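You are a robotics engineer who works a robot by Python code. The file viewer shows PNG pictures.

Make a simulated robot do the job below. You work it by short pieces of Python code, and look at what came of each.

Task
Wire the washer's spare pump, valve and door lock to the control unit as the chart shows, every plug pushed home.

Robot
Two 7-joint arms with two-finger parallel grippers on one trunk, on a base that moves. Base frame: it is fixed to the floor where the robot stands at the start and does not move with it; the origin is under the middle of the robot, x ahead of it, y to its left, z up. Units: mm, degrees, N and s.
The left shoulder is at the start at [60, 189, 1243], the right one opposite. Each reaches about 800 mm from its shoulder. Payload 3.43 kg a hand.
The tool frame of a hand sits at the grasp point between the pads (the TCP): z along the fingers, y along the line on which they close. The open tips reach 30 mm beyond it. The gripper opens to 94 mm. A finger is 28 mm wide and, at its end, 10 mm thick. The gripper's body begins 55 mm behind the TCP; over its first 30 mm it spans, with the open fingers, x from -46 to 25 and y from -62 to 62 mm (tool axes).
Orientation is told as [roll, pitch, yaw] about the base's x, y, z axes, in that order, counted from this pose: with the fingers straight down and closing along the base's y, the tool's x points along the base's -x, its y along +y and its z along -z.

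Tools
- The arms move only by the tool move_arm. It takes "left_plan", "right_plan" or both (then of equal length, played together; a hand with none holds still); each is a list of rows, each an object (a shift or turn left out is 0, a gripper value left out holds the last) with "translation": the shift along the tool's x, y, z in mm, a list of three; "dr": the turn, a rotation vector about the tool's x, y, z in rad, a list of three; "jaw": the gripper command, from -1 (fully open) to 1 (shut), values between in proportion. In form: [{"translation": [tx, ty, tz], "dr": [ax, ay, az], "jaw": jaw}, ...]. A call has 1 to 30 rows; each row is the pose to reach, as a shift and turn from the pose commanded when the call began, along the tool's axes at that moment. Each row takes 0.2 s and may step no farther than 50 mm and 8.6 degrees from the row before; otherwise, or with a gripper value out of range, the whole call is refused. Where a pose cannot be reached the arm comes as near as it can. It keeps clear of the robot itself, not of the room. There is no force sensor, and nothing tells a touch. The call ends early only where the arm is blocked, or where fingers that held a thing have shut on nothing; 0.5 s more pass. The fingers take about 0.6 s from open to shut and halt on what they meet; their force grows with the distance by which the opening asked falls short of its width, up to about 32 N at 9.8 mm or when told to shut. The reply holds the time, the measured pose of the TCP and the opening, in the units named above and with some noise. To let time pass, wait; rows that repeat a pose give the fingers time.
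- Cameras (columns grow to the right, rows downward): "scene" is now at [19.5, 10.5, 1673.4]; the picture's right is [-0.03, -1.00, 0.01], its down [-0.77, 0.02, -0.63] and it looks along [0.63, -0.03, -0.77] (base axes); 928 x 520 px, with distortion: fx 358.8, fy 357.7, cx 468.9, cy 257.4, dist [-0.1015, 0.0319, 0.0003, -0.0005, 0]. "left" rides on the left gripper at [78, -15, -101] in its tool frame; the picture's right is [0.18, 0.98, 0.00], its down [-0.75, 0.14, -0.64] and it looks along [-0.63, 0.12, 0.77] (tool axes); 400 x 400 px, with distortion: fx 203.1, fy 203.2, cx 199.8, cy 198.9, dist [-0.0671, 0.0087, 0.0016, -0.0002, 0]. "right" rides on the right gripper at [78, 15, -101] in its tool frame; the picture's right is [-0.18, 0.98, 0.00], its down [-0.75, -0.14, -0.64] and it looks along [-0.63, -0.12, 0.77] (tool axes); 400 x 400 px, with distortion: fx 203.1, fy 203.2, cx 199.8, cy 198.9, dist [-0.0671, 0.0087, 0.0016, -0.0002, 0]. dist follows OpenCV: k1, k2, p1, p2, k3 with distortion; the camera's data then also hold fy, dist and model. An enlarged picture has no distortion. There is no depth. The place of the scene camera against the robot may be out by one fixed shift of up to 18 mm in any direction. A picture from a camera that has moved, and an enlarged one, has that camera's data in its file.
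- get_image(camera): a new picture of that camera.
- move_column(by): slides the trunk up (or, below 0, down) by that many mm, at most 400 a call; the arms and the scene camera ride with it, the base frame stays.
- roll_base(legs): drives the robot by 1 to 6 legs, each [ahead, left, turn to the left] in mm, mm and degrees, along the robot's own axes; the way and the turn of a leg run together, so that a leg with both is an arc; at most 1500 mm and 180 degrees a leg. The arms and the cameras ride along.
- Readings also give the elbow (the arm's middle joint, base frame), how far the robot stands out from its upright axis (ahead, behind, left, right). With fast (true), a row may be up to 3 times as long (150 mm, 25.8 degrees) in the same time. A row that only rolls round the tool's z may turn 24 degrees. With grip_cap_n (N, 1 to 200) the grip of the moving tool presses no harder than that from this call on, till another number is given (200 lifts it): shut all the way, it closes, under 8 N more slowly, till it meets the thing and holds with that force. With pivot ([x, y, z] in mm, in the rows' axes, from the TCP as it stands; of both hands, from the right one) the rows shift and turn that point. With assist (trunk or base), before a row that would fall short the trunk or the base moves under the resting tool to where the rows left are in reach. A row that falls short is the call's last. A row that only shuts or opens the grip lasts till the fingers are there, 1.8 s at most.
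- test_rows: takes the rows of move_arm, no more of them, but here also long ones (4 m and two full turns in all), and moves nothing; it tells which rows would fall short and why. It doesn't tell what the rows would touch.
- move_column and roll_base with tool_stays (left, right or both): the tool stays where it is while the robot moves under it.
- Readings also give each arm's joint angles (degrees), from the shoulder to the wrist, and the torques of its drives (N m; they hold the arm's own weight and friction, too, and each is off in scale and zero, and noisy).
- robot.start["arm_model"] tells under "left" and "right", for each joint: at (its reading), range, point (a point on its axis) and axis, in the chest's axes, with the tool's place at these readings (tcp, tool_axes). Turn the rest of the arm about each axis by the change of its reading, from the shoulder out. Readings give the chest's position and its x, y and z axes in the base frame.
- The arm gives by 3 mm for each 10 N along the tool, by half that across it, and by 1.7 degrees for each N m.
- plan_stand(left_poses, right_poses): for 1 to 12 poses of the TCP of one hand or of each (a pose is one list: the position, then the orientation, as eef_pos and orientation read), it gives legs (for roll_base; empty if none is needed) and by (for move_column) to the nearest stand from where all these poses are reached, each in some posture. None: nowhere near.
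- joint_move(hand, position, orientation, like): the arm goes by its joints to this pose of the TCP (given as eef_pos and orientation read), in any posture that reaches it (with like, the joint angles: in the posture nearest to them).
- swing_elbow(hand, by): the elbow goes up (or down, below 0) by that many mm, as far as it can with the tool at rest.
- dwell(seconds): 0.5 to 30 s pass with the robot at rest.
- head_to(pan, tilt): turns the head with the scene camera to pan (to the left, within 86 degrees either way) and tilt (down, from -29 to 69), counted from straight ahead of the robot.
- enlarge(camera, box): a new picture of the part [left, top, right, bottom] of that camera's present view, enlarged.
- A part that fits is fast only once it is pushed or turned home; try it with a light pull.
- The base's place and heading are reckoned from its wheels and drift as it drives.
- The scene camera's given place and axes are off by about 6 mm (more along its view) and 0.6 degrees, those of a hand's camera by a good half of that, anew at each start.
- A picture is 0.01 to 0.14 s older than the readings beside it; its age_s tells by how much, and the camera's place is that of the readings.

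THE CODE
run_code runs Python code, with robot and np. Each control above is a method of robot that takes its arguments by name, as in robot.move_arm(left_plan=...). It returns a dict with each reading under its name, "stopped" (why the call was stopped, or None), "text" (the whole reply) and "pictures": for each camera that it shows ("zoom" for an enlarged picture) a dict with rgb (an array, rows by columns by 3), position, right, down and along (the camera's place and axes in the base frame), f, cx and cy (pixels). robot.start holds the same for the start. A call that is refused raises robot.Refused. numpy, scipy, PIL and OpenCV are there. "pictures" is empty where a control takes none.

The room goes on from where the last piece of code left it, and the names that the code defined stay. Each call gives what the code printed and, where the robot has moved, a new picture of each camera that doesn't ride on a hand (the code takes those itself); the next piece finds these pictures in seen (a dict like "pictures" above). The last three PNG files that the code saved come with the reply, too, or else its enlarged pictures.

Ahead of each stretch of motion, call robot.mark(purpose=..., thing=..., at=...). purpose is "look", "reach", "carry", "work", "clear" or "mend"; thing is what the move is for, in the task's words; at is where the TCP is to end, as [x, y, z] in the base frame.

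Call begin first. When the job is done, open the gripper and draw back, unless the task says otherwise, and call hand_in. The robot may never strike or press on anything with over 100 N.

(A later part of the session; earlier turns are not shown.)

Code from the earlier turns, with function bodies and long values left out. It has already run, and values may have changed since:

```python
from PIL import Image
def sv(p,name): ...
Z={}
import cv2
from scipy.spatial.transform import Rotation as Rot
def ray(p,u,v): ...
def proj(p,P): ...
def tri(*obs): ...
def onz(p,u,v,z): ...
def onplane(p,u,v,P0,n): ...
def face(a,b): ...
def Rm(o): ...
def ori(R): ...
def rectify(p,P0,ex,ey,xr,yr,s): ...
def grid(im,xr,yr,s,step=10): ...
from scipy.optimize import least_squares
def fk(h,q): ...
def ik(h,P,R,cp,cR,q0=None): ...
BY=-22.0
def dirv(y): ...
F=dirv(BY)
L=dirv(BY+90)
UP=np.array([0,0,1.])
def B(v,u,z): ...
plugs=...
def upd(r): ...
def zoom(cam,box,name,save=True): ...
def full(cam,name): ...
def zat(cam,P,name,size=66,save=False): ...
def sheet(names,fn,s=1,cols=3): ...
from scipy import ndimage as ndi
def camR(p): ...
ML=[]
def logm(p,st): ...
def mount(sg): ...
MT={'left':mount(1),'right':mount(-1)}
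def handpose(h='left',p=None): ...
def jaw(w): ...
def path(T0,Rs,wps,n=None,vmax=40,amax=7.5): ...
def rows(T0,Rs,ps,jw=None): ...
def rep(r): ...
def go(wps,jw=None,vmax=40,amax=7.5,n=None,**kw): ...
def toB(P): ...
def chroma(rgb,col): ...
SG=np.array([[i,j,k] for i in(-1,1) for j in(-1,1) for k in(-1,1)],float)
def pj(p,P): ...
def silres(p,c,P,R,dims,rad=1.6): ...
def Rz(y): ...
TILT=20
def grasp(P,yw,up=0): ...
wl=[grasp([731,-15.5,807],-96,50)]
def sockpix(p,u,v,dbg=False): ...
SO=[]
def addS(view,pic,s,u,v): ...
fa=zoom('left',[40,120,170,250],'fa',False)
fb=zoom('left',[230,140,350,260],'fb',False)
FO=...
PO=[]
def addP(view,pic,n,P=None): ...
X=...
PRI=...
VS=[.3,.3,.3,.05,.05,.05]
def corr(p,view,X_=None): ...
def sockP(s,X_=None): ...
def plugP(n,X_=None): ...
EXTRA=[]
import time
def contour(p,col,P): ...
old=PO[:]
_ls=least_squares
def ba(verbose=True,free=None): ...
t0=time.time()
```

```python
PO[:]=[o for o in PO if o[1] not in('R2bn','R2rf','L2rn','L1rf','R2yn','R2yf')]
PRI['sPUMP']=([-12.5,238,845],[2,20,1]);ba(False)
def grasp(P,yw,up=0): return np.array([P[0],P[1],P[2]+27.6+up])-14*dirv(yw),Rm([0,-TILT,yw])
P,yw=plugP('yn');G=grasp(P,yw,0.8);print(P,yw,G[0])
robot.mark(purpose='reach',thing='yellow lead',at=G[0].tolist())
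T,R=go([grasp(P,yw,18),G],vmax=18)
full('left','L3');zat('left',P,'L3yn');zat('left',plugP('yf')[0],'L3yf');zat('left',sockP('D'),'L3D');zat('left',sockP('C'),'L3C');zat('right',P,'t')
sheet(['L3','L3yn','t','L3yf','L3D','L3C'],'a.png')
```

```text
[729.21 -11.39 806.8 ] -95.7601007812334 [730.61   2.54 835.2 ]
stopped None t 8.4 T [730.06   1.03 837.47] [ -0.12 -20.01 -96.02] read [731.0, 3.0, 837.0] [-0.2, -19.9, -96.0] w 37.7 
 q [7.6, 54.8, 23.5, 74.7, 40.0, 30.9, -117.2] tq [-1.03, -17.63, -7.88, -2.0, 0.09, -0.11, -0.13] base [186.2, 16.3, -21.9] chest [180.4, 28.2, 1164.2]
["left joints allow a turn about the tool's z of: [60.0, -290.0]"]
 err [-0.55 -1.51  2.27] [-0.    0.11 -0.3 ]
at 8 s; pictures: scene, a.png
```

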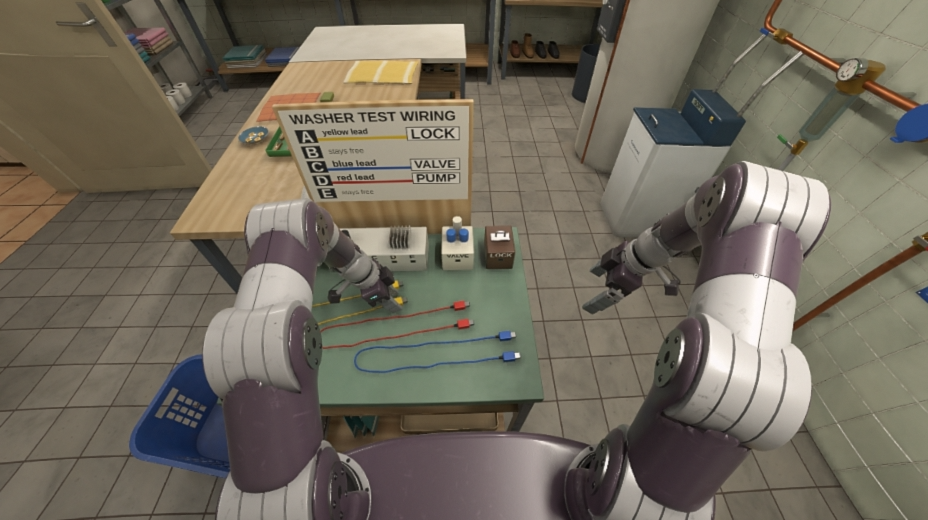

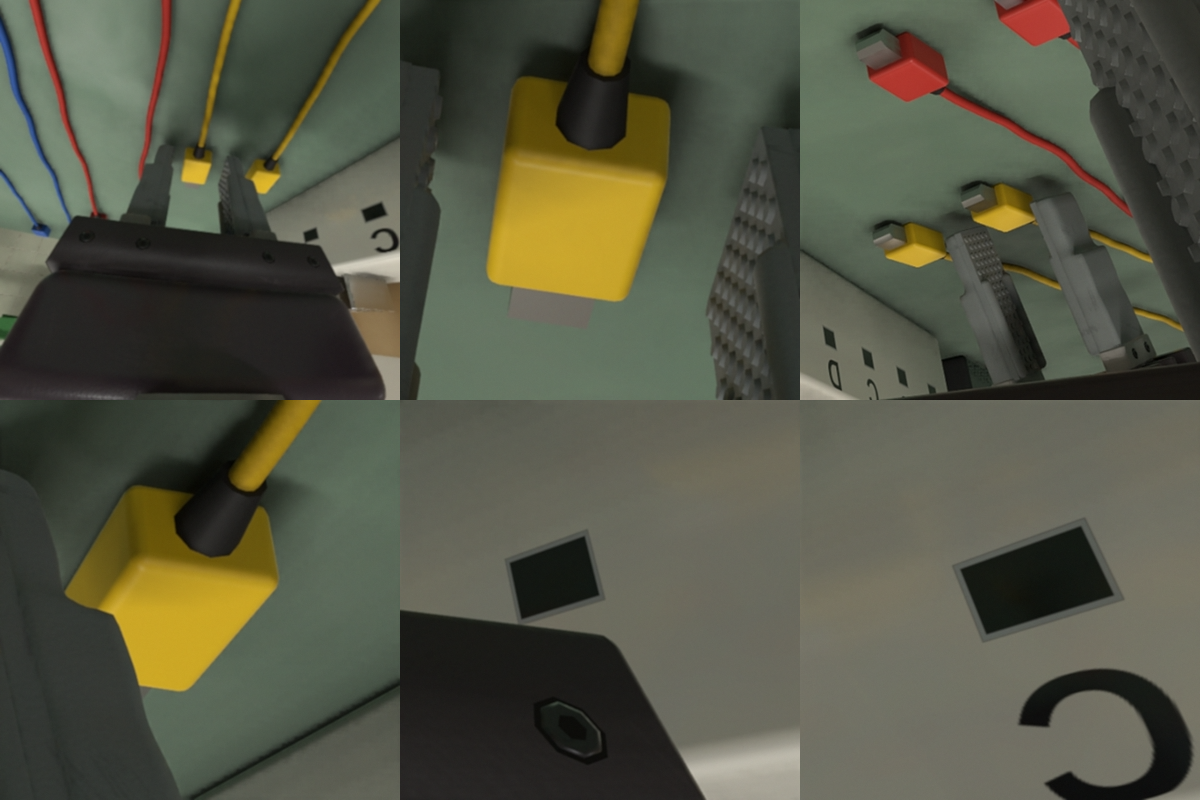

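```python
addP('L3','L3yn','yn');addS('L3','L3D','D',154,178);addS('L3','L3C','C',238,180)
ba(['cL','pz','pyn','vL','cu','fing','dims'])
P,yw=plugP('yn');print(P,yw,Rz(yw).T@(P-T))
q=corr(Z['L2yn'],'L2')
for uv in [(81,316),(151,326)]:
    pass
q3=corr(Z['L3yn'],'L3');q1=corr(Z['L1yn'],'L1')
for a,b in (((81,316),(108,317)),((151,326),(188,328))):
    W=tri((q,*a),(q3,*b));print(Rz(yw).T@(W[0]-P),W[1])
for v,pic,s,c,ct in SO:
    if v in('L2','L3'):
        q=corr(Z[pic],v);W=np.array([toB(onplane(q,*uv,sockP(s),F)) for uv in ct])-toB(sockP(s));print(v,s,np.percentile(W,[7,93],axis=0)[:,1:].T.ravel())
ims=[grid(rectify(corr(Z[pic],v),plugP(n)[0]+UP*4,dirv(plugP(n)[1]),-dirv(plugP(n)[1]+90),(-30,35),(-18,18),12),(-30,35),(-18,18),12,5) for v,pic,n in (('L1','L1yn','yn'),('R1','R1bn','bn'))]
Image.fromarray(np.vstack(ims)).save('a.png')
```

```text
L3 L3D D [153.75 177.87] 4617
L3 L3C C [235.85 180.71] 8988
{}
cL [ 1.61  1.98 -4.73  0.04  0.1   0.12] +- [0.33 0.47 0.72 0.07 0.1  0.08]
dims [27.82 19.66 13.69] +- [0.1  0.08 0.11]
pz [807.22] +- [0.64]
fing [13.84  1.06 29.84  0.02] +- [0.23 0.23 0.47 0.28]
cu [-12.75  -1.48 845.15   0.32  50.05] +- [0.43 0.56 0.65 0.12 0.11]
pyn [728.64 -11.1  -95.61] +- [0.25 0.44 0.19]
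vL1 [ 0.17 -0.25  0.    0.03  0.01  0.04] +- [0.27 0.26 0.27 0.04 0.04 0.04]
vL2 [-0.63  0.41 -0.14 -0.02 -0.04  0.03] +- [0.22 0.22 0.21 0.04 0.04 0.04]
vL3 [ 0.71 -0.06  0.   -0.01  0.05 -0.06] +- [0.22 0.23 0.22 0.05 0.05 0.04]
[728.64 -11.1  807.22] -95.60737243165042 [ 12.21  -0.23 -30.25]
[26.93 -5.61  2.82] [0.0, 0.0]
[25.94  6.18  3.37] [0.1, 0.1]
L2 D [-6.57  6.13 -4.44  4.29]
L2 C [-6.71  6.14 -4.59  4.24]
L3 D [-6.67  6.06 -4.48  4.34]
L3 C [-6.66  6.   -4.39  4.26]
at 8 s; pictures: a.png
```

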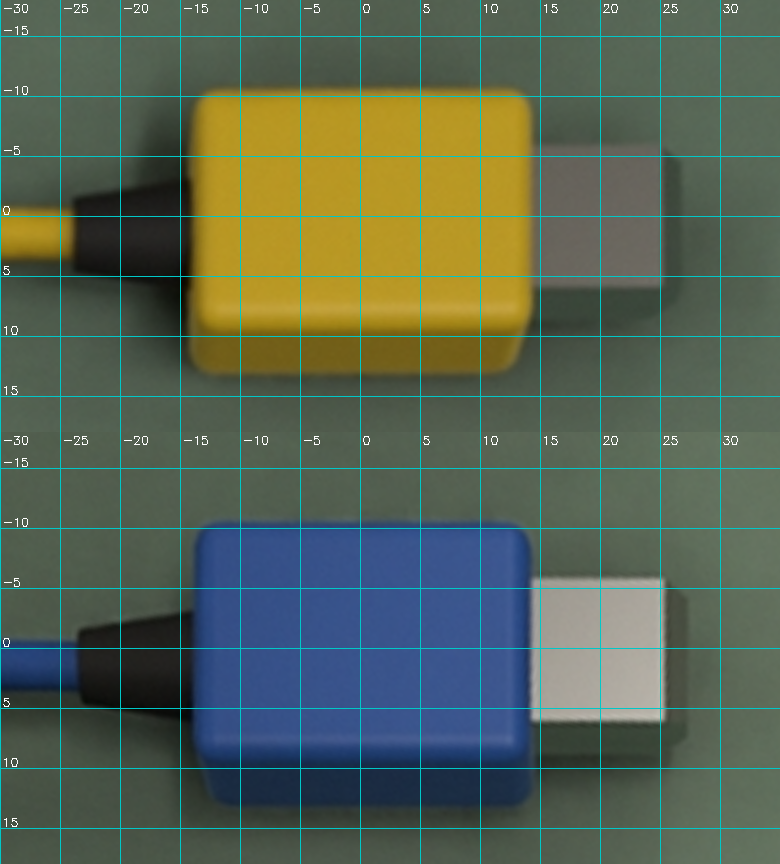

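```python
VS=[.55,.55,.55,.08,.08,.08]
for k in PRI:
    if k[0]=='v':PRI[k]=(0,VS)
ba(['cL','pz','pyn','vL','cu','fing','dims'])
def handcorr(view):
    p=Z[view];q=corr(p,view);c=X['cL'];Rn=camR(q)@Rot.from_rotvec(np.radians(c[3:])).as_matrix().T;pos=q['position']-Rn@c[:3]
    R=Rn@MT['left'][1].T;return pos-R@MT['left'][0],R
Tc,Rc=handcorr('L3');P,yw=plugP('yn');print(Tc,ori(Rc),Rz(yw).T@(P-Tc),yw)
# commanded pose, tracked from here on
CM=[G[0]+(wl[0][0]-handpose('left',Z['L2'])[0]),G[1]@handpose('left',Z['L2'])[1].T@wl[0][1]]
def send(ps,jw=None,**kw):
    r=robot.move_arm(left_plan=rows(CM[0],CM[1],ps,jw),**kw);CM[:]=ps[-1]
    T,R=rep(r);print(' cam-cmd(B)',Rz(BY).T@(T-CM[0]),'read-cmd',Rz(BY).T@(np.array(r['left_eef_pos'])-CM[0]),'rot',Rz(BY).T@np.degrees(Rot.from_matrix(R@CM[1].T).as_rotvec()));return r
def go(wps,jw=None,vmax=40,amax=7.5,n=None,**kw): return send(path(CM[0],CM[1],wps,n,vmax,amax),jw,**kw)
G2=grasp(P,yw,0.3);d=G2[0]-Tc;print('d',d)
assert np.linalg.norm(d)<4.5
tg=(CM[0]+d,G2[1]@Rc.T@CM[1])
r=send([tg,tg,tg],lambda i,n:[jaw(30),jaw(24),1.0][i])
full('left','L4');zat('left',P,'L4yn');zat('left',sockP('D'),'L4D');zat('left',sockP('C'),'L4C');zat('right',P,'t');zat('left',plugP('yf')[0],'L4yf')
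sheet(['L4','L4yn','t','L4yf','L4D','L4C'],'a.png')
```

```text
{}
cL [ 1.54  1.9  -4.61  0.02  0.11  0.08] +- [0.35 0.49 0.86 0.08 0.12 0.09]
dims [27.83 19.67 13.7 ] +- [0.11 0.08 0.11]
pz [807.28] +- [0.78]
fing [13.83  1.04 29.85 -0.  ] +- [0.23 0.25 0.48 0.29]
cu [-12.71  -1.48 845.16   0.36  50.05] +- [0.6  0.68 0.77 0.13 0.14]
pyn [728.66 -11.19 -95.57] +- [0.38 0.59 0.2 ]
vL1 [ 0.19 -0.32 -0.1   0.02  0.01  0.05] +- [0.46 0.44 0.46 0.07 0.06 0.06]
vL2 [-0.65  0.55 -0.25 -0.02 -0.01  0.05] +- [0.37 0.38 0.35 0.07 0.06 0.06]
vL3 [ 0.82  0.07 -0.1  -0.01  0.03 -0.07] +- [0.37 0.4  0.37 0.07 0.07 0.06]
[730.95   1.13 837.55] [ -0.16 -20.03 -95.94] [ 12.48  -1.09 -30.26] -95.5719081402317
d [-0.93  1.62 -2.36]
stopped None t 9.7 T [729.18   4.35 834.41] [  0.37 -19.81 -95.54] read [728.8, 4.7, 834.6] [0.4, -19.7, -95.6] w 18.9 
 q [7.7, 54.4, 24.4, 75.1, 41.4, 29.5, -118.4] tq [-1.26, -17.18, -7.09, -1.44, -0.05, -0.03, -0.1] base [186.2, 16.3, -21.9] chest [180.2, 28.2, 1164.2]
["left joints allow a turn about the tool's z of: [60.0, -290.0]"]
 cam-cmd(B) [ 0.27 -0.24 -1.82] read-cmd [-0.21 -0.06 -1.63] rot [ 0.1   0.05 -0.05]
at 10 s; pictures: scene, a.png
```

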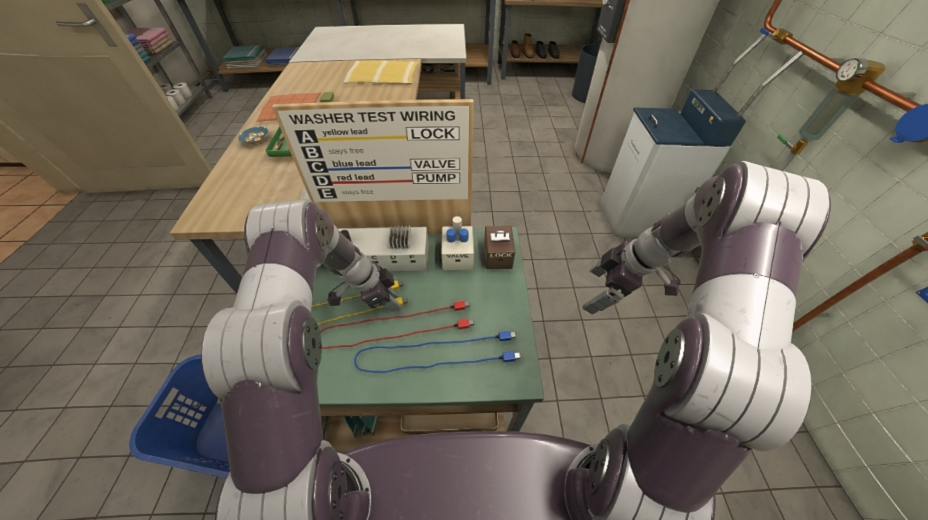

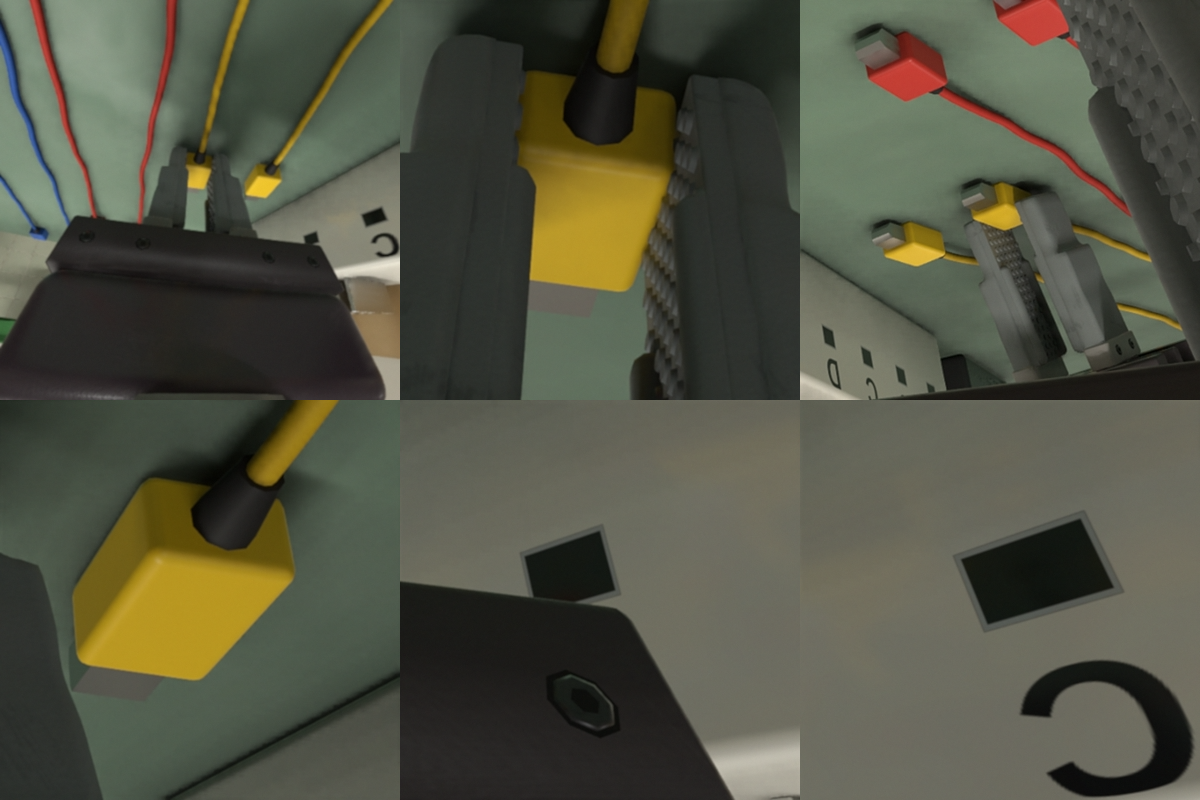

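```python
addP('L4','L4yf','yf');addS('L4','L4C','C',238,171);ba(['vL4','pz'])
def fitplug(pic,view,col,P,R,sd,c=None):
    q=corr(Z[pic],view)
    if c is None:c=contour(Z[pic],col,P)
    b=X['bias']['yrb'.find(col)];a=np.zeros(6)
    def mk(a):return P+R@a[:3],R@Rot.from_rotvec(np.radians(a[3:])).as_matrix()
    f=lambda a:silres(q,c,*mk(a),X['dims'])-b
    for sc in (8,4,2,1,1,1):
        r=f(a);w=np.where(r<0,1/(1+(r/sc)**2)**2,1/(1+(r/sc/2)**2))
        a=_ls(lambda a:np.r_[f(a)*np.sqrt(w)/1.5,a/np.array(sd)],a).x
    r=f(a);print(' fit',a,'inl',(abs(r)<1.2).sum(),'/',len(r));return mk(a)
P,yw=plugP('yn');Pg,Rg=fitplug('L4yn','L4','y',P,Rz(yw),[2,2,.1,.3,.3,1])
Tc,Rc=handcorr('L4');HP=[Rc.T@(Pg-Tc),Rc.T@Rg];print(Tc,HP[0],Rg.T@(Pg-Tc))
SY=-21.8
def toolfor(s,gap,dz=0,du=0):
    Rt=Rz(SY)@HP[1].T;return sockP(s)-dirv(SY)*(27+gap)+UP*dz+L*du-Rt@HP[0],Rt
pre=toolfor('LOCK',15);print(toB(pre[0]),ori(pre[1]),toB(CM[0]))
wps=[(CM[0]+UP*22-L*6+F*2,CM[1]),(B(-88,-150,868),Rm([0,-20,-92])),(B(-78,-280,873),Rm([0,-20,-55])),(pre[0]+UP*1.5,pre[1])]
ps=path(CM[0],CM[1],wps,vmax=30,amax=7);tx=robot.test_rows(left_plan=rows(CM[0],CM[1],ps))['text'];print(len(ps),tx)
assert 'every row' in tx
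robot.mark(purpose='carry',thing='yellow lead',at=pre[0].tolist())
send(ps)
def look(v,s):
    full('left',v);T,R=handpose('left',Z[v]);Pp=T+R@HP[0];Rp=R@HP[1]
    zat('left',Pp+Rp[:,0]*4+UP*2,v+'p');zat('left',sockP(s),v+'s');zat('right',sockP(s)-F*15,v+'r');zat('scene',sockP(s)-F*15,v+'c',86)
    sheet([v,v+'p',v+'s',v+'r',Z[v+'c']['rgb'][59:459,264:664]],'a.png')
look('L5','LOCK')
```

```text
L4 L4C C [236.17 172.01] 8838
{}
pz [807.09] +- [0.74]
vL4 [ 0.02  0.46  0.8  -0.03 -0.04  0.01] +- [0.34 0.36 0.33 0.07 0.07 0.06]
 fit [ 0.67 -0.47 -0.   -0.04  0.04  0.85] inl 38 / 70
[729.19   3.39 834.47] [-4.82  0.25 30.85] [ 15.03   0.25 -27.37]
[ -67.79 -336.76  872.77] [  0.41 -19.89 -22.66] [-122.29  -48.57  836.23]
16 every row is in reach
stopped None t 13.9 T [ 672.02 -282.17  870.23] [  0.37 -19.82 -22.76] read [670.2, -284.4, 872.0] [0.4, -19.7, -22.7] w 18.9 
 q [-33.7, 72.3, 1.5, 60.3, -21.2, 31.6, 49.4] tq [-1.78, -20.42, -9.54, -3.6, -0.37, -0.54, -0.01] base [186.2, 16.3, -21.9] chest [179.6, 27.5, 1164.7]
["left joints allow a turn about the tool's z of: [220.0, -120.0]"]
 cam-cmd(B) [ 0.1   0.88 -4.04] read-cmd [-0.75 -1.87 -2.27] rot [-0.03  0.07 -0.11]
at 14 s; pictures: scene, a.png
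```

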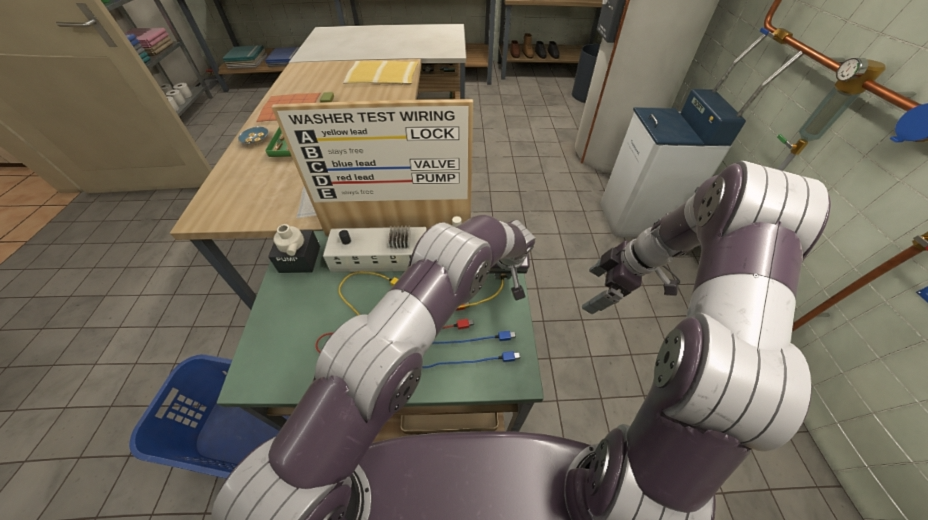

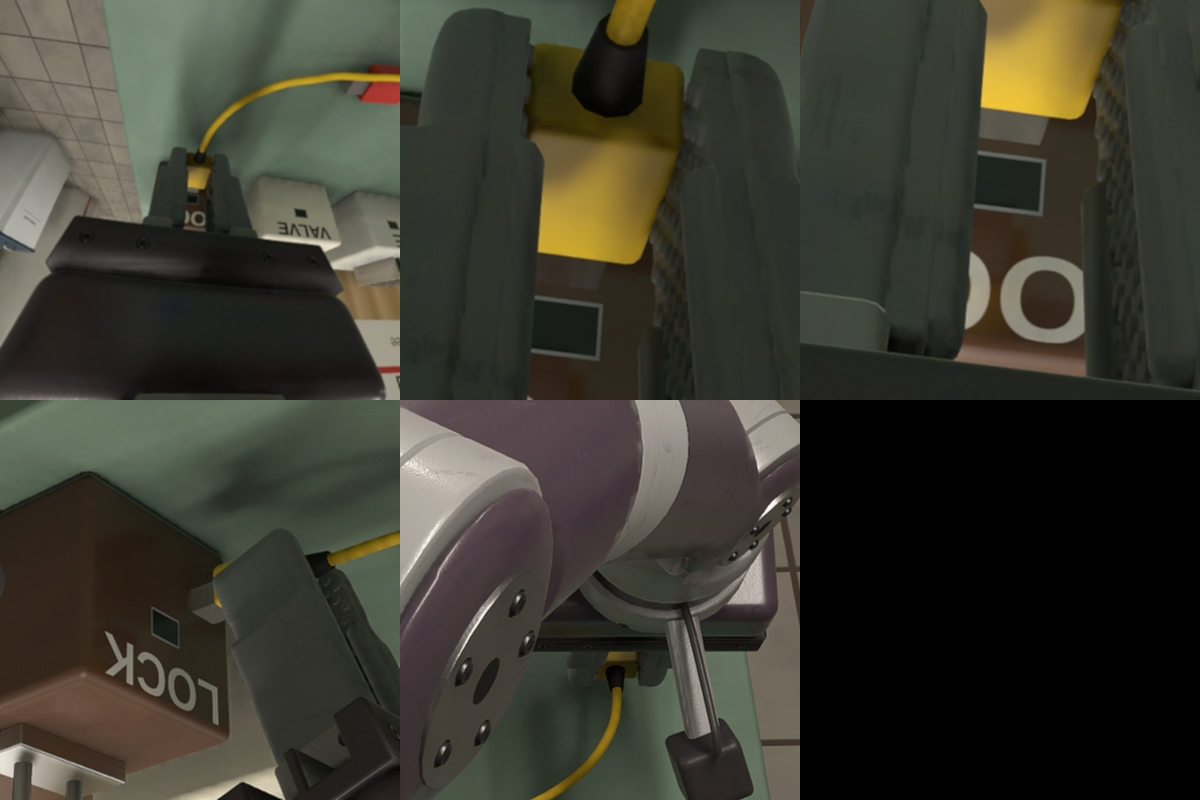

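```python
def autoS(v,s):
    cam={'L':'left','R':'right','S':'scene'}[v[0]]
    p=zat(cam,sockP(s),v+s,66 if v[0]!='S' else 86);u,w=pj(corr(p,v),sockP(s))[0][0];print(' pred',round(u,1),round(w,1),end=' ');addS(v,v+s,s,u,w)
autoS('L5','VALVE');autoS('L5','E')
for s in ('PUMP','A','B','C','D'):autoS('S5',s)
def crop(n,u,v,h=50,k=6,gain=1.6):
    a=cv2.getRectSubPix(Z[n]['rgb'],(2*h,2*h),(u-0.5,v-0.5));a=cv2.resize(np.clip(a*gain,0,255).astype(np.uint8),None,fx=k,fy=k,interpolation=cv2.INTER_CUBIC)
    for x in range((u-h)//10*10+10,u+h,10):
        X0=int((x-(u-h)+.5)*k);cv2.line(a,(X0,0),(X0,10),(0,255,255));cv2.putText(a,str(x),(X0-12,22),0,0.4,(0,255,255))
    for y in range((v-h)//10*10+10,v+h,10):
        Y0=int((y-(v-h)+.5)*k);cv2.line(a,(0,Y0),(10,Y0),(0,255,255));cv2.putText(a,str(y),(12,Y0+4),0,0.4,(0,255,255))
    return a
sheet([crop('L5s',220,170),crop('L5r',190,210)],'a.png')
full('right','t');zoom('right',[190,130,290,230],'t2');sheet(['L5VALVE','L5E','t2'],'b.png')
print(Z['L5r']['position'],Z['R2']['position'])
```

```text
pred 170.7 185.4 L5 L5VALVE VALVE [177.5  179.65] 2873
 pred 345.5 185.1 L5 L5E E [351.46 181.33] 1949
 pred 486.3 248.6 S5 S5PUMP PUMP [486.93 248.28] 305
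 pred 484.3 249.4 S5 S5A A [484.21 249.13] 322
 pred 482.8 250.1 S5 S5B B [482.96 250.1 ] 324
 pred 481.6 250.8 S5 S5C C [481.52 250.62] 329
 pred 479.8 251.3 S5 S5D D [479.5  251.34] 302
[ 404.1 -481.  1038.8] [ 403.7 -481.4 1038.8]
at 14 s; pictures: a.png, t2.png, b.png
```

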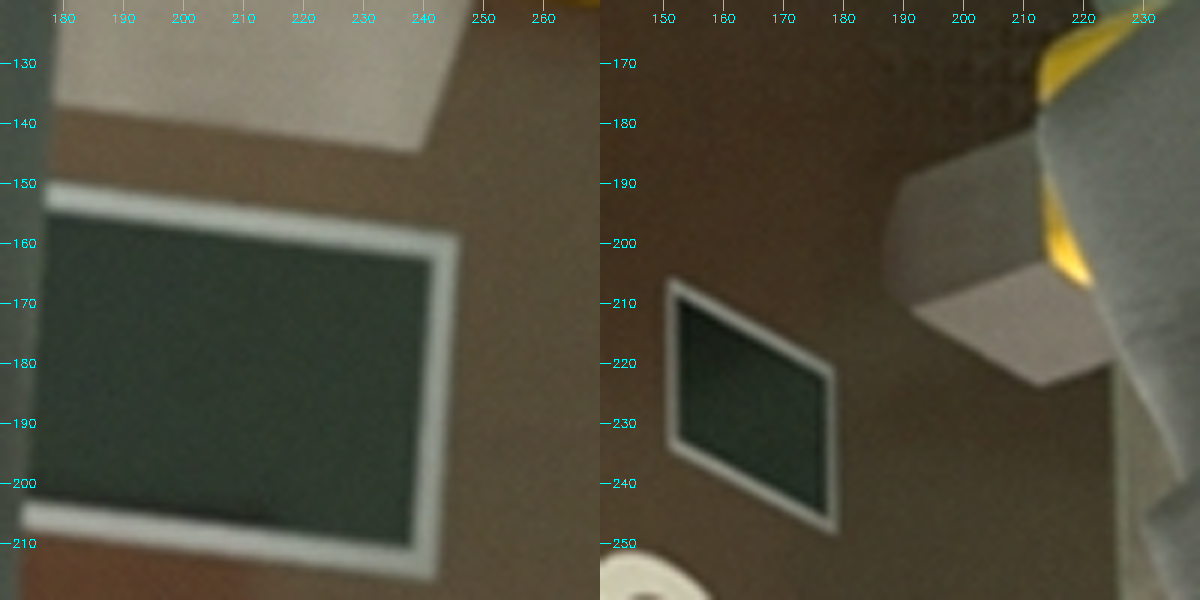

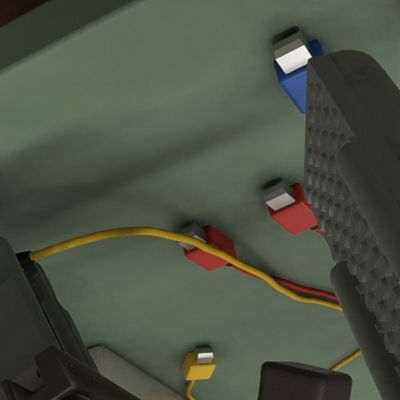

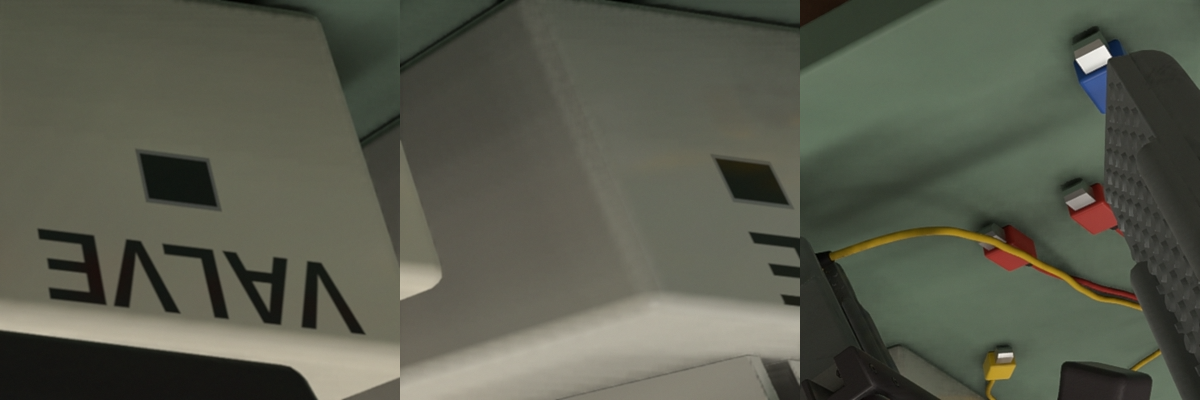

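```python
VS=[.8,.8,.8,.08,.08,.08]
for k in PRI:
    if k[0]=='v':PRI[k]=(0,VS)
def addC(v,pic,s,uv1,uv2):
    # inner corners on the socket's left side: lower, upper
    if 'v'+v not in X: X['v'+v]=np.zeros(6);PRI['v'+v]=(0,VS)
    EXTRA.append((v+s+'c',['c'+v[0],'v'+v,'cu' if len(s)==1 else 's'+s,'tl'],lambda Y:((pj(corr(Z[pic],v,Y),sockP(s,Y)+np.array([L*6.35-UP*4.35,L*6.35+UP*4.35]))[0]-[uv1,uv2])/0.7).ravel()))
addC('L5','L5s','LOCK',(241.5,163),(238,211));addS('R5','L5r','LOCK',165,227)
ba(['cL','pz','vL','vR5','cu','s'])
def srel(P,s): return Rz(SY).T@(P-sockP(s))
W=tri((corr(Z['L5s'],'L5'),239.3,144.8),(corr(Z['L5r'],'R5'),213,223.8));print('tip corner',srel(W[0],'LOCK')-[0,6,4],W[1])
P,yw=plugP('yn');Pg,Rg=fitplug('L4yn','L4','y',P,Rz(yw),[2,2,.1,.3,.3,.3])
Tc,Rc=handcorr('L4');HP=[Rc.T@(Pg-Tc),Rc.T@Rg];print(HP[0])
def plugnow(v,s):
    Tc,Rc=handcorr(v);Pp=Tc+Rc@HP[0];Rp=Rc@HP[1]
    print(v,'tip rel',srel(Pp+Rp[:,0]*27,s),'rpy',Rot.from_matrix(Rz(SY).T@Rp).as_euler('xyz',degrees=True),'true-cmd',Rz(SY).T@(Tc-CM[0]));return Pp,Rp
Pp,Rp=plugnow('L5','LOCK');cs=Pp+np.array([[25.3,6,4],[25.3,-6,4],[14,-6,4],[25.3,-6,-4]])@Rp.T
print(pj(corr(Z['L5s'],'L5'),cs)[0],pj(corr(Z['L5r'],'R5'),cs)[0])
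```

```text
R5 L5r LOCK [164.83 227.25] 585
{}
cL [ 1.43  1.85 -4.32  0.01  0.14  0.07] +- [0.3  0.47 0.76 0.08 0.09 0.08]
pz [807.23] +- [0.66]
cu [-13.2   -1.04 845.07   0.37  49.97] +- [0.54 0.6  0.66 0.11 0.12]
sPUMP [-14.7  233.92 845.01] +- [0.93 1.27 0.83]
sVALVE [ -11.85 -220.85  845.16] +- [0.53 0.55 0.65]
sLOCK [ -11.02 -335.53  845.14] +- [0.59 0.62 0.66]
vL1 [ 0.49 -0.63  0.17  0.03  0.04  0.06] +- [0.57 0.53 0.52 0.07 0.06 0.05]
vL2 [-0.68  0.22 -0.67  0.01 -0.    0.05] +- [0.42 0.42 0.41 0.07 0.06 0.05]
vL3 [ 0.87 -0.23 -0.6  -0.    0.02 -0.07] +- [0.43 0.43 0.41 0.07 0.07 0.05]
vL4 [-0.05  0.43  0.7  -0.02 -0.03  0.01] +- [0.43 0.45 0.42 0.07 0.08 0.07]
vL5 [-0.75  0.75 -0.48 -0.03 -0.03 -0.03] +- [0.61 0.5  0.6  0.08 0.07 0.06]
vR5 [-0.45 -0.21 -0.06  0.01 -0.03  0.  ] +- [0.62 0.61 0.8  0.07 0.07 0.08]
tip corner [-17.06  -2.12  -1.05] [0.0, 0.0]
 fit [ 0.66 -0.43  0.   -0.09  0.01  0.06] inl 37 / 70
[-4.67  0.19 30.64]
L5 tip rel [-14.75  -1.2   -1.15] rpy [-0.12 -0.01 -0.91] true-cmd [ 0.22  0.12 -3.06]
[[245.02 147.52]
 [163.81 136.17]
 [173.13  93.2 ]
 [168.64  90.88]] [[213.05 225.13]
 [190.64 211.97]
 [219.09 201.32]
 [190.21 190.17]]
at 14 s; pictures: none, as the robot has not moved
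```

```python
SY=-21.63
def fitplug(pic,view,col,P,R,sd,pts=(),draw=None):
    q=corr(Z[pic],view);c=contour(Z[pic],col,P)
    b=X['bias']['yrb'.find(col)];a=np.zeros(6)
    def mk(a):return P+R@a[:3],R@Rot.from_rotvec(np.radians(a[3:])).as_matrix()
    f=lambda a:silres(q,c,*mk(a),X['dims'])-b
    def g(a):
        P2,R2=mk(a);return np.concatenate([np.zeros(0)]+[(pj(corr(Z[pc],v),P2+R2@np.array(m))[0][0]-uv)/0.5 for v,pc,m,uv in pts])
    for sc in (8,4,2,1,1,1):
        r=f(a);w=np.where(r<0,1/(1+(r/sc)**2)**2,1/(1+(r/sc/2)**2))
        a=_ls(lambda a:np.r_[f(a)*np.sqrt(w)/1.5,a/np.array(sd),g(a)],a).x
    r=f(a);print(' fit',a,'inl',(abs(r)<1.2).sum(),'/',len(r),g(a))
    if draw:
        im=cv2.resize(Z[pic]['rgb'],None,fx=2,fy=2,interpolation=cv2.INTER_CUBIC);P2,R2=mk(a)
        for p_,e in zip(c,r):cv2.circle(im,tuple(int(x) for x in p_*2+1),1,(0,255,255) if abs(e)<1.2 else (255,0,255),-1)
        for cen,hs in (([0,0,0],X['dims']/2),([19.6,0,0],np.array([5.7,6,4]))):
            uv=pj(q,P2+(SG*hs+cen)@R2.T)[0]*2+1
            for i in range(8):
                for j in range(i):
                    if (SG[i]!=SG[j]).sum()==1:cv2.line(im,tuple(int(x) for x in uv[i]),tuple(int(x) for x in uv[j]),(255,255,255),1)
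        Image.fromarray(im).save(draw)
    return mk(a)
Pg,Rg=fitplug('L5p','L5','y',Pp,Rp,[.5,1,.3,.5,.5,1],draw='a.png')
Pg,Rg=fitplug('L5p','L5','y',Pp,Rp,[.5,1,.3,.5,.5,1],pts=[('L5','L5s',(25.3,6,4),(239.3,144.8))])
fitplug('L4yn','L4','y',P,Rz(yw),[2,2,.1,.3,.3,.3],draw='b.png')
print(pj(corr(Z['L3yn'],'L3'),P+np.array([[25.3,6,4],[25.3,-6,4]])@Rz(yw).T)[0],pj(corr(Z['L2yn'],'L2'),P+np.array([[25.3,6,4],[25.3,-6,4]])@Rz(yw).T)[0])
sheet([crop('L3yn',150,310),crop('L2yn',120,310)],'c.png')
```

```text
fit [ 0.19 -0.15  0.06  0.2   0.13 -0.04] inl 45 / 85 []
 fit [ 0.26 -0.12  0.11 -0.25  1.26 -1.43] inl 39 / 85 [0.8  2.01]
 fit [ 0.66 -0.43  0.   -0.09  0.01  0.06] inl 37 / 70 []
[[186.66 329.18]
 [105.62 317.31]] [[150.75 326.19]
 [ 79.02 314.03]]
at 14 s; pictures: a.png, b.png, c.png
```

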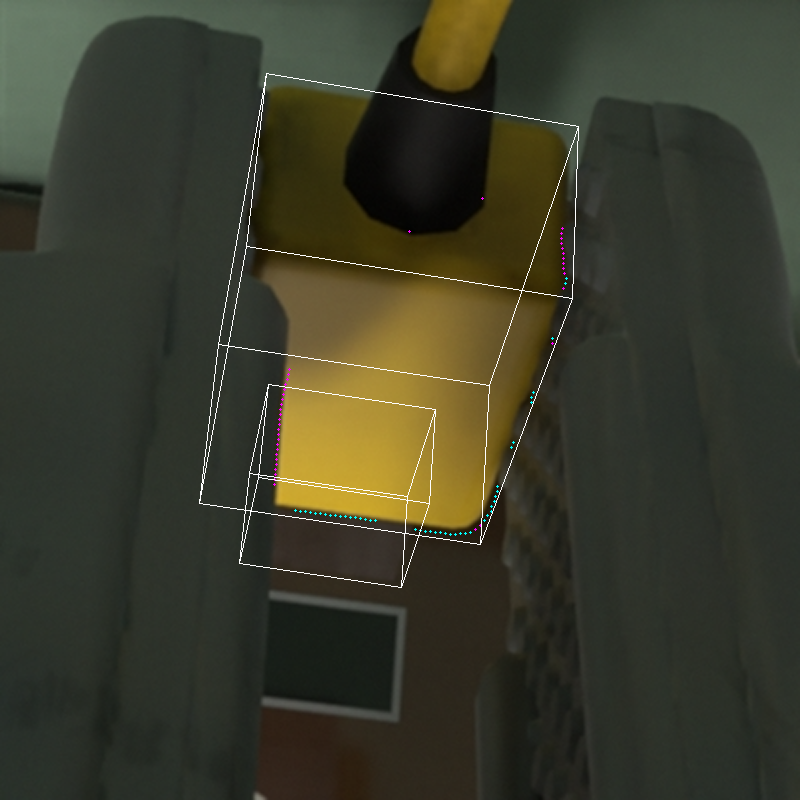

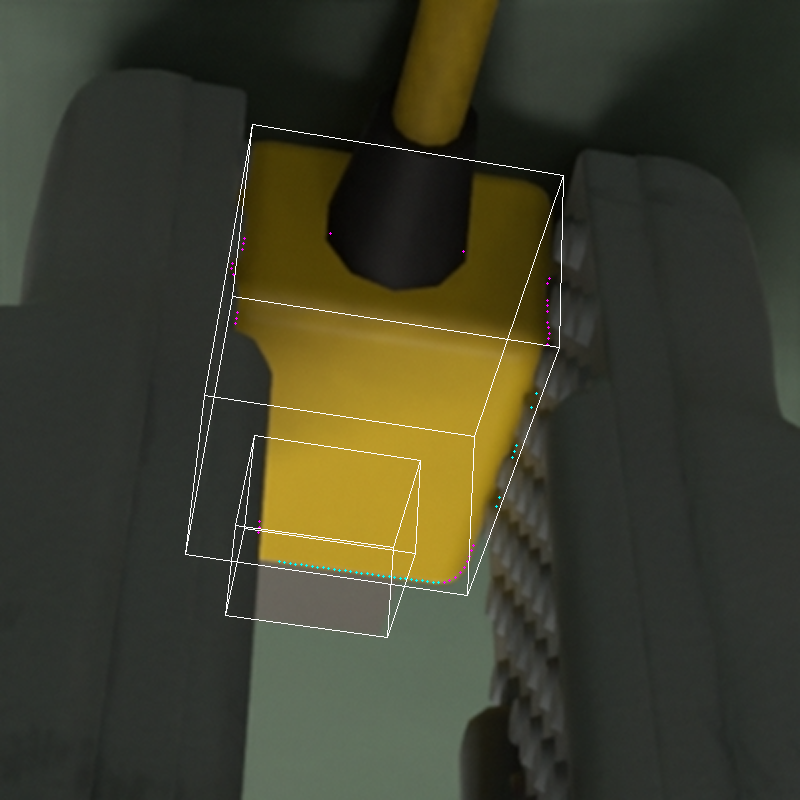

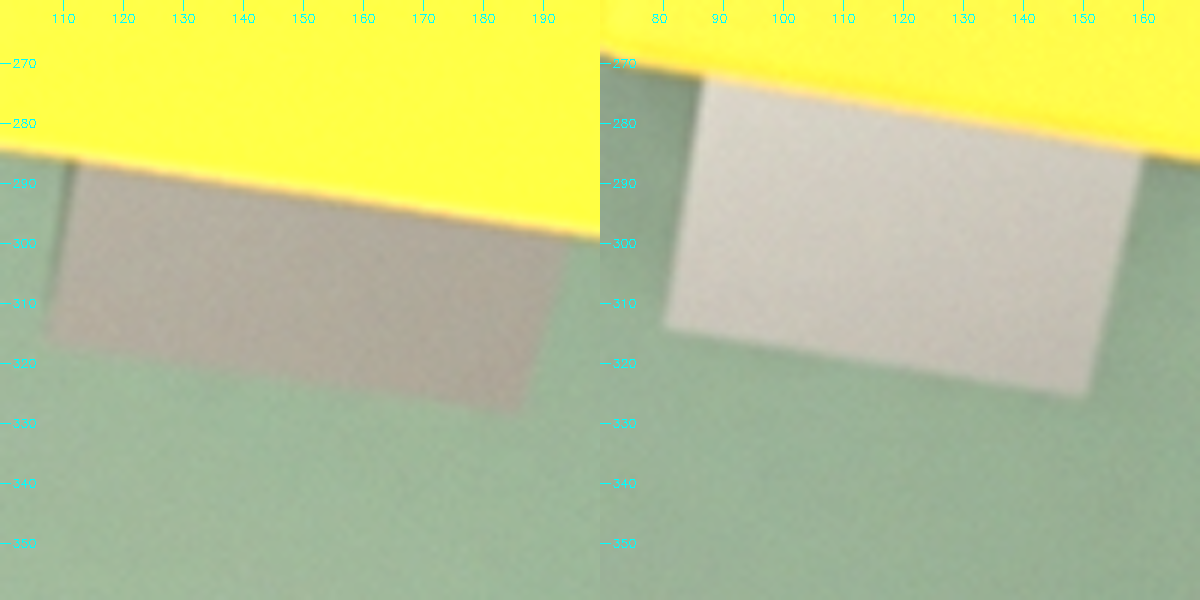

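```python
def shifted(d,rv=(0,0,0)):
    Rd=Rot.from_rotvec(Rz(SY)@np.radians(rv)).as_matrix();tip=HP[0]+HP[1][:,0]*27
    R=Rd@CM[1];return CM[0]+CM[1]@tip+Rz(SY)@np.array(d,float)-R@tip,R
a=shifted([5,2.0,1.2],[0,0,1.4]);b=shifted([12.3,2.0,1.2],[0,0,1.4])
robot.mark(purpose='carry',thing='yellow lead',at=b[0].tolist())
go([a,b],vmax=8);look('L6','LOCK')
def tipview(v,s):
    q=corr(Z[v+'s'],v);u,w=pj(q,sockP(s)+L*3)[0][0];q=corr(Z[v+'r'],'R5');u2,w2=pj(q,sockP(s)-F*5)[0][0]
    sheet([crop(v+'s',int(u),int(w)-8),crop(v+'r',int(u2),int(w2))],'b.png')
tipview('L6','LOCK');autoS('L6','VALVE');autoS('L6','E')
```

```text
stopped None t 14.8 T [ 684.26 -286.77  871.09] [  0.25 -19.87 -21.55] read [684.2, -287.0, 872.1] [0.2, -19.8, -21.4] w 18.9 
 q [-32.9, 75.0, -0.1, 56.3, -19.9, 34.2, 48.2] tq [-0.78, -21.15, -9.66, -3.86, -0.36, -0.57, -0.03] base [186.2, 16.3, -21.9] chest [179.7, 27.5, 1164.7]
["left joints allow a turn about the tool's z of: [220.0, -120.0]"]
 cam-cmd(B) [ 0.88  0.13 -4.38] read-cmd [ 0.91 -0.1  -3.37] rot [-0.15  0.02 -0.35]
 pred 169.8 186.3 L6 L6VALVE VALVE [164.04 181.85] 3018
 pred 387.0 186.0 L6 L6E E [376.29 180.57] 1614
at 15 s; pictures: scene, a.png, b.png
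```

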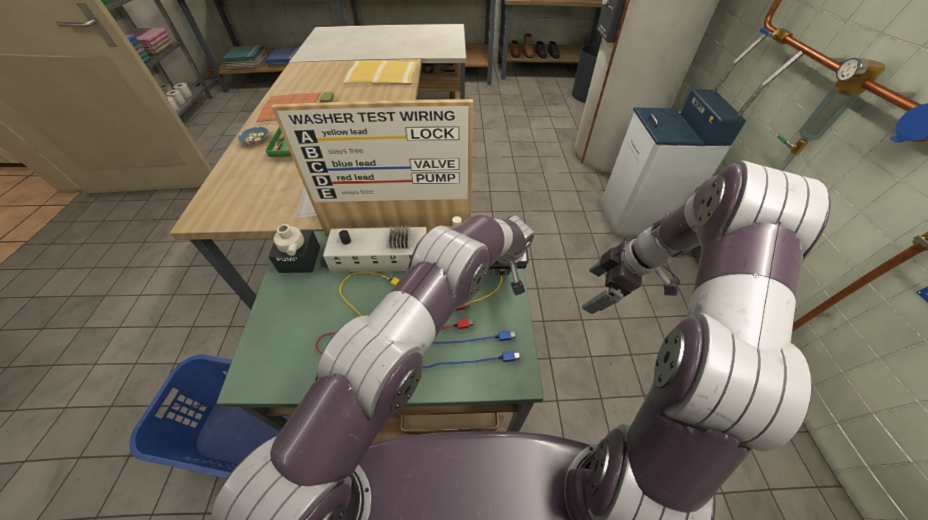

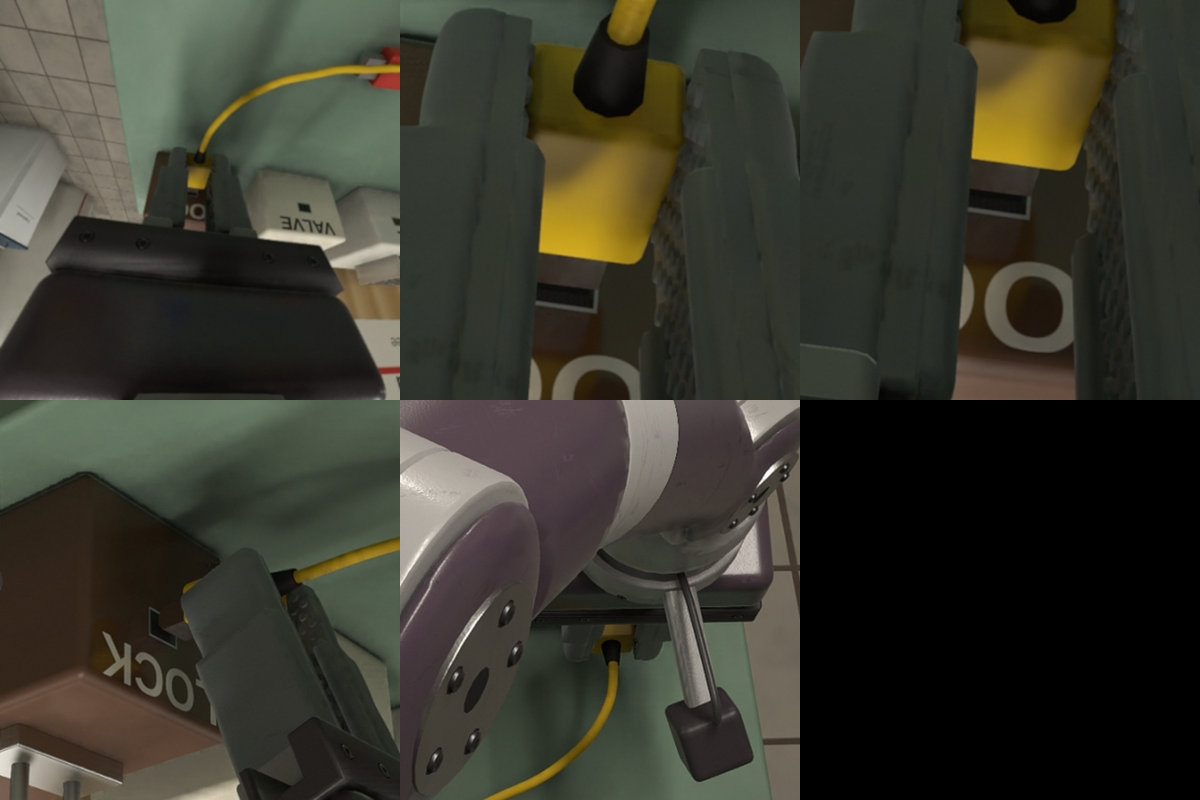

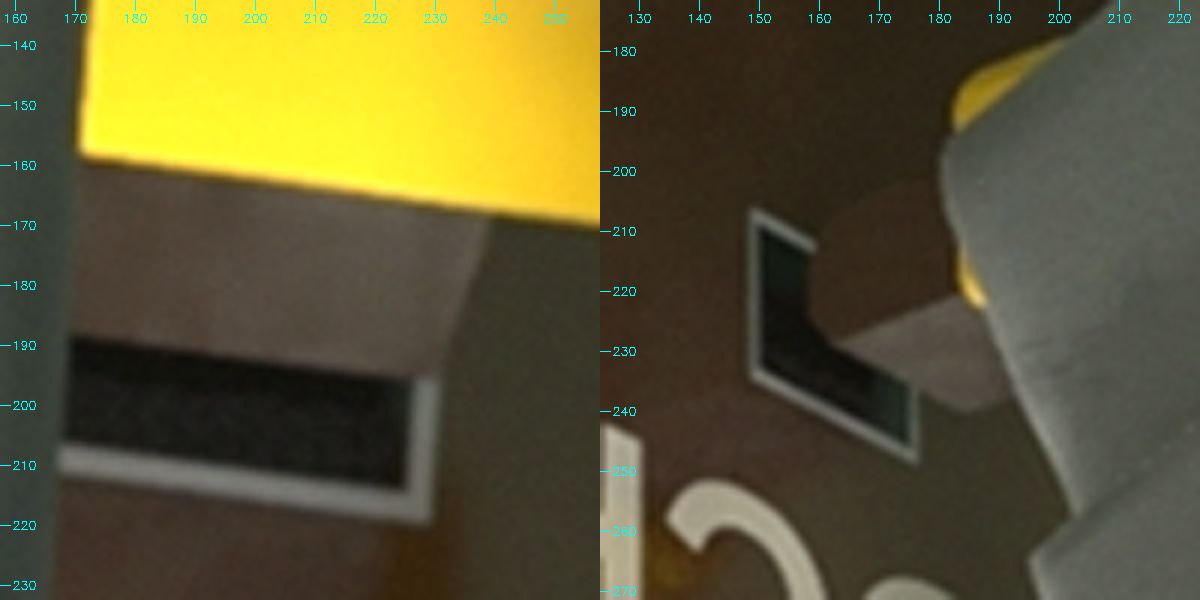

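```python
def anchor(q,P,uv):
    o,d=ray(q,*uv);q=dict(q);q['position']=o+(P-o)-d*np.dot(P-o,d);return q
def difftri(v,s,tl,sl,tr,sr):
    Pc=sockP(s)+L*6.35+UP*4.35
    W=tri((anchor(corr(Z[v+'s'],v),Pc,sl),*tl),(anchor(corr(Z[v+'r'],'R'),Pc,sr),*tr));print('tip',srel(W[0],s)-[-1.7,6,4],W[1])
difftri('L6','LOCK',(230,195.3),(225,214.5),(184.5,240.3),(175,246))
def addC1(v,pic,s,uv):
    if 'v'+v not in X: X['v'+v]=np.zeros(6);PRI['v'+v]=(0,VS)
    EXTRA.append((v+s+'c',['c'+v[0],'v'+v,'cu' if len(s)==1 else 's'+s,'tl'],lambda Y:((pj(corr(Z[pic],v,Y),sockP(s,Y)+L*6.35+UP*4.35)[0][0]-uv)/0.7)))
addC1('L6','L6s','LOCK',(225,214.5));SO[:]=[o for o in SO if o[1]!='L6E']
ba(['vL6']);Pp,Rp=plugnow('L6','LOCK')
```

```text
tip [-2.33  0.36 -0.49] [0.0, 0.0]
{}
vL6 [ 0.3   0.57 -0.51 -0.02  0.02 -0.01] +- [0.51 0.45 0.52 0.08 0.08 0.06]
L6 tip rel [-2.06  1.18 -0.31] rpy [-0.2  -0.04  0.12] true-cmd [ 0.68  0.49 -3.62]
at 15 s; pictures: none, as the robot has not moved
```

```python
a=shifted([2,-0.3,0.6]);b=shifted([18.5,-0.5,0.7])
robot.mark(purpose='work',thing='yellow lead plug into LOCK',at=b[0].tolist())
go([a,b],vmax=4.5);look('L7','LOCK');tipview('L7','LOCK');autoS('L7','VALVE')
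ba(['vL7'],lambda k:k=='vL7');Pp,Rp=plugnow('L7','LOCK')
```

```text
stopped None t 16.4 T [ 698.55 -294.5   871.49] [  0.25 -19.34 -21.36] read [697.9, -293.2, 872.9] [0.2, -19.3, -21.5] w 18.9 
 q [-32.0, 80.2, -3.1, 49.0, -16.7, 39.3, 43.9] tq [1.24, -23.23, -12.39, -6.61, -1.14, -1.82, -0.06] base [186.1, 16.4, -21.9] chest [178.1, 27.8, 1164.6]
["left joints allow a turn about the tool's z of: [210.0, -120.0]"]
 cam-cmd(B) [-1.49 -1.29 -4.68] read-cmd [-2.57 -0.33 -3.27] rot [-0.16  0.55 -0.16]
 pred 165.8 187.7 L7 L7VALVE VALVE [152.48 183.47] 3219
{}
vL7 [ 1.41  0.59 -0.83 -0.02  0.06  0.01] +- [0.47 0.29 0.71 0.08 0.07 0.08]
L7 tip rel [13.35  0.59 -0.19] rpy [-0.16  0.5   0.33] true-cmd [-2.16  0.23 -3.8 ]
at 16 s; pictures: scene, a.png, b.png
```

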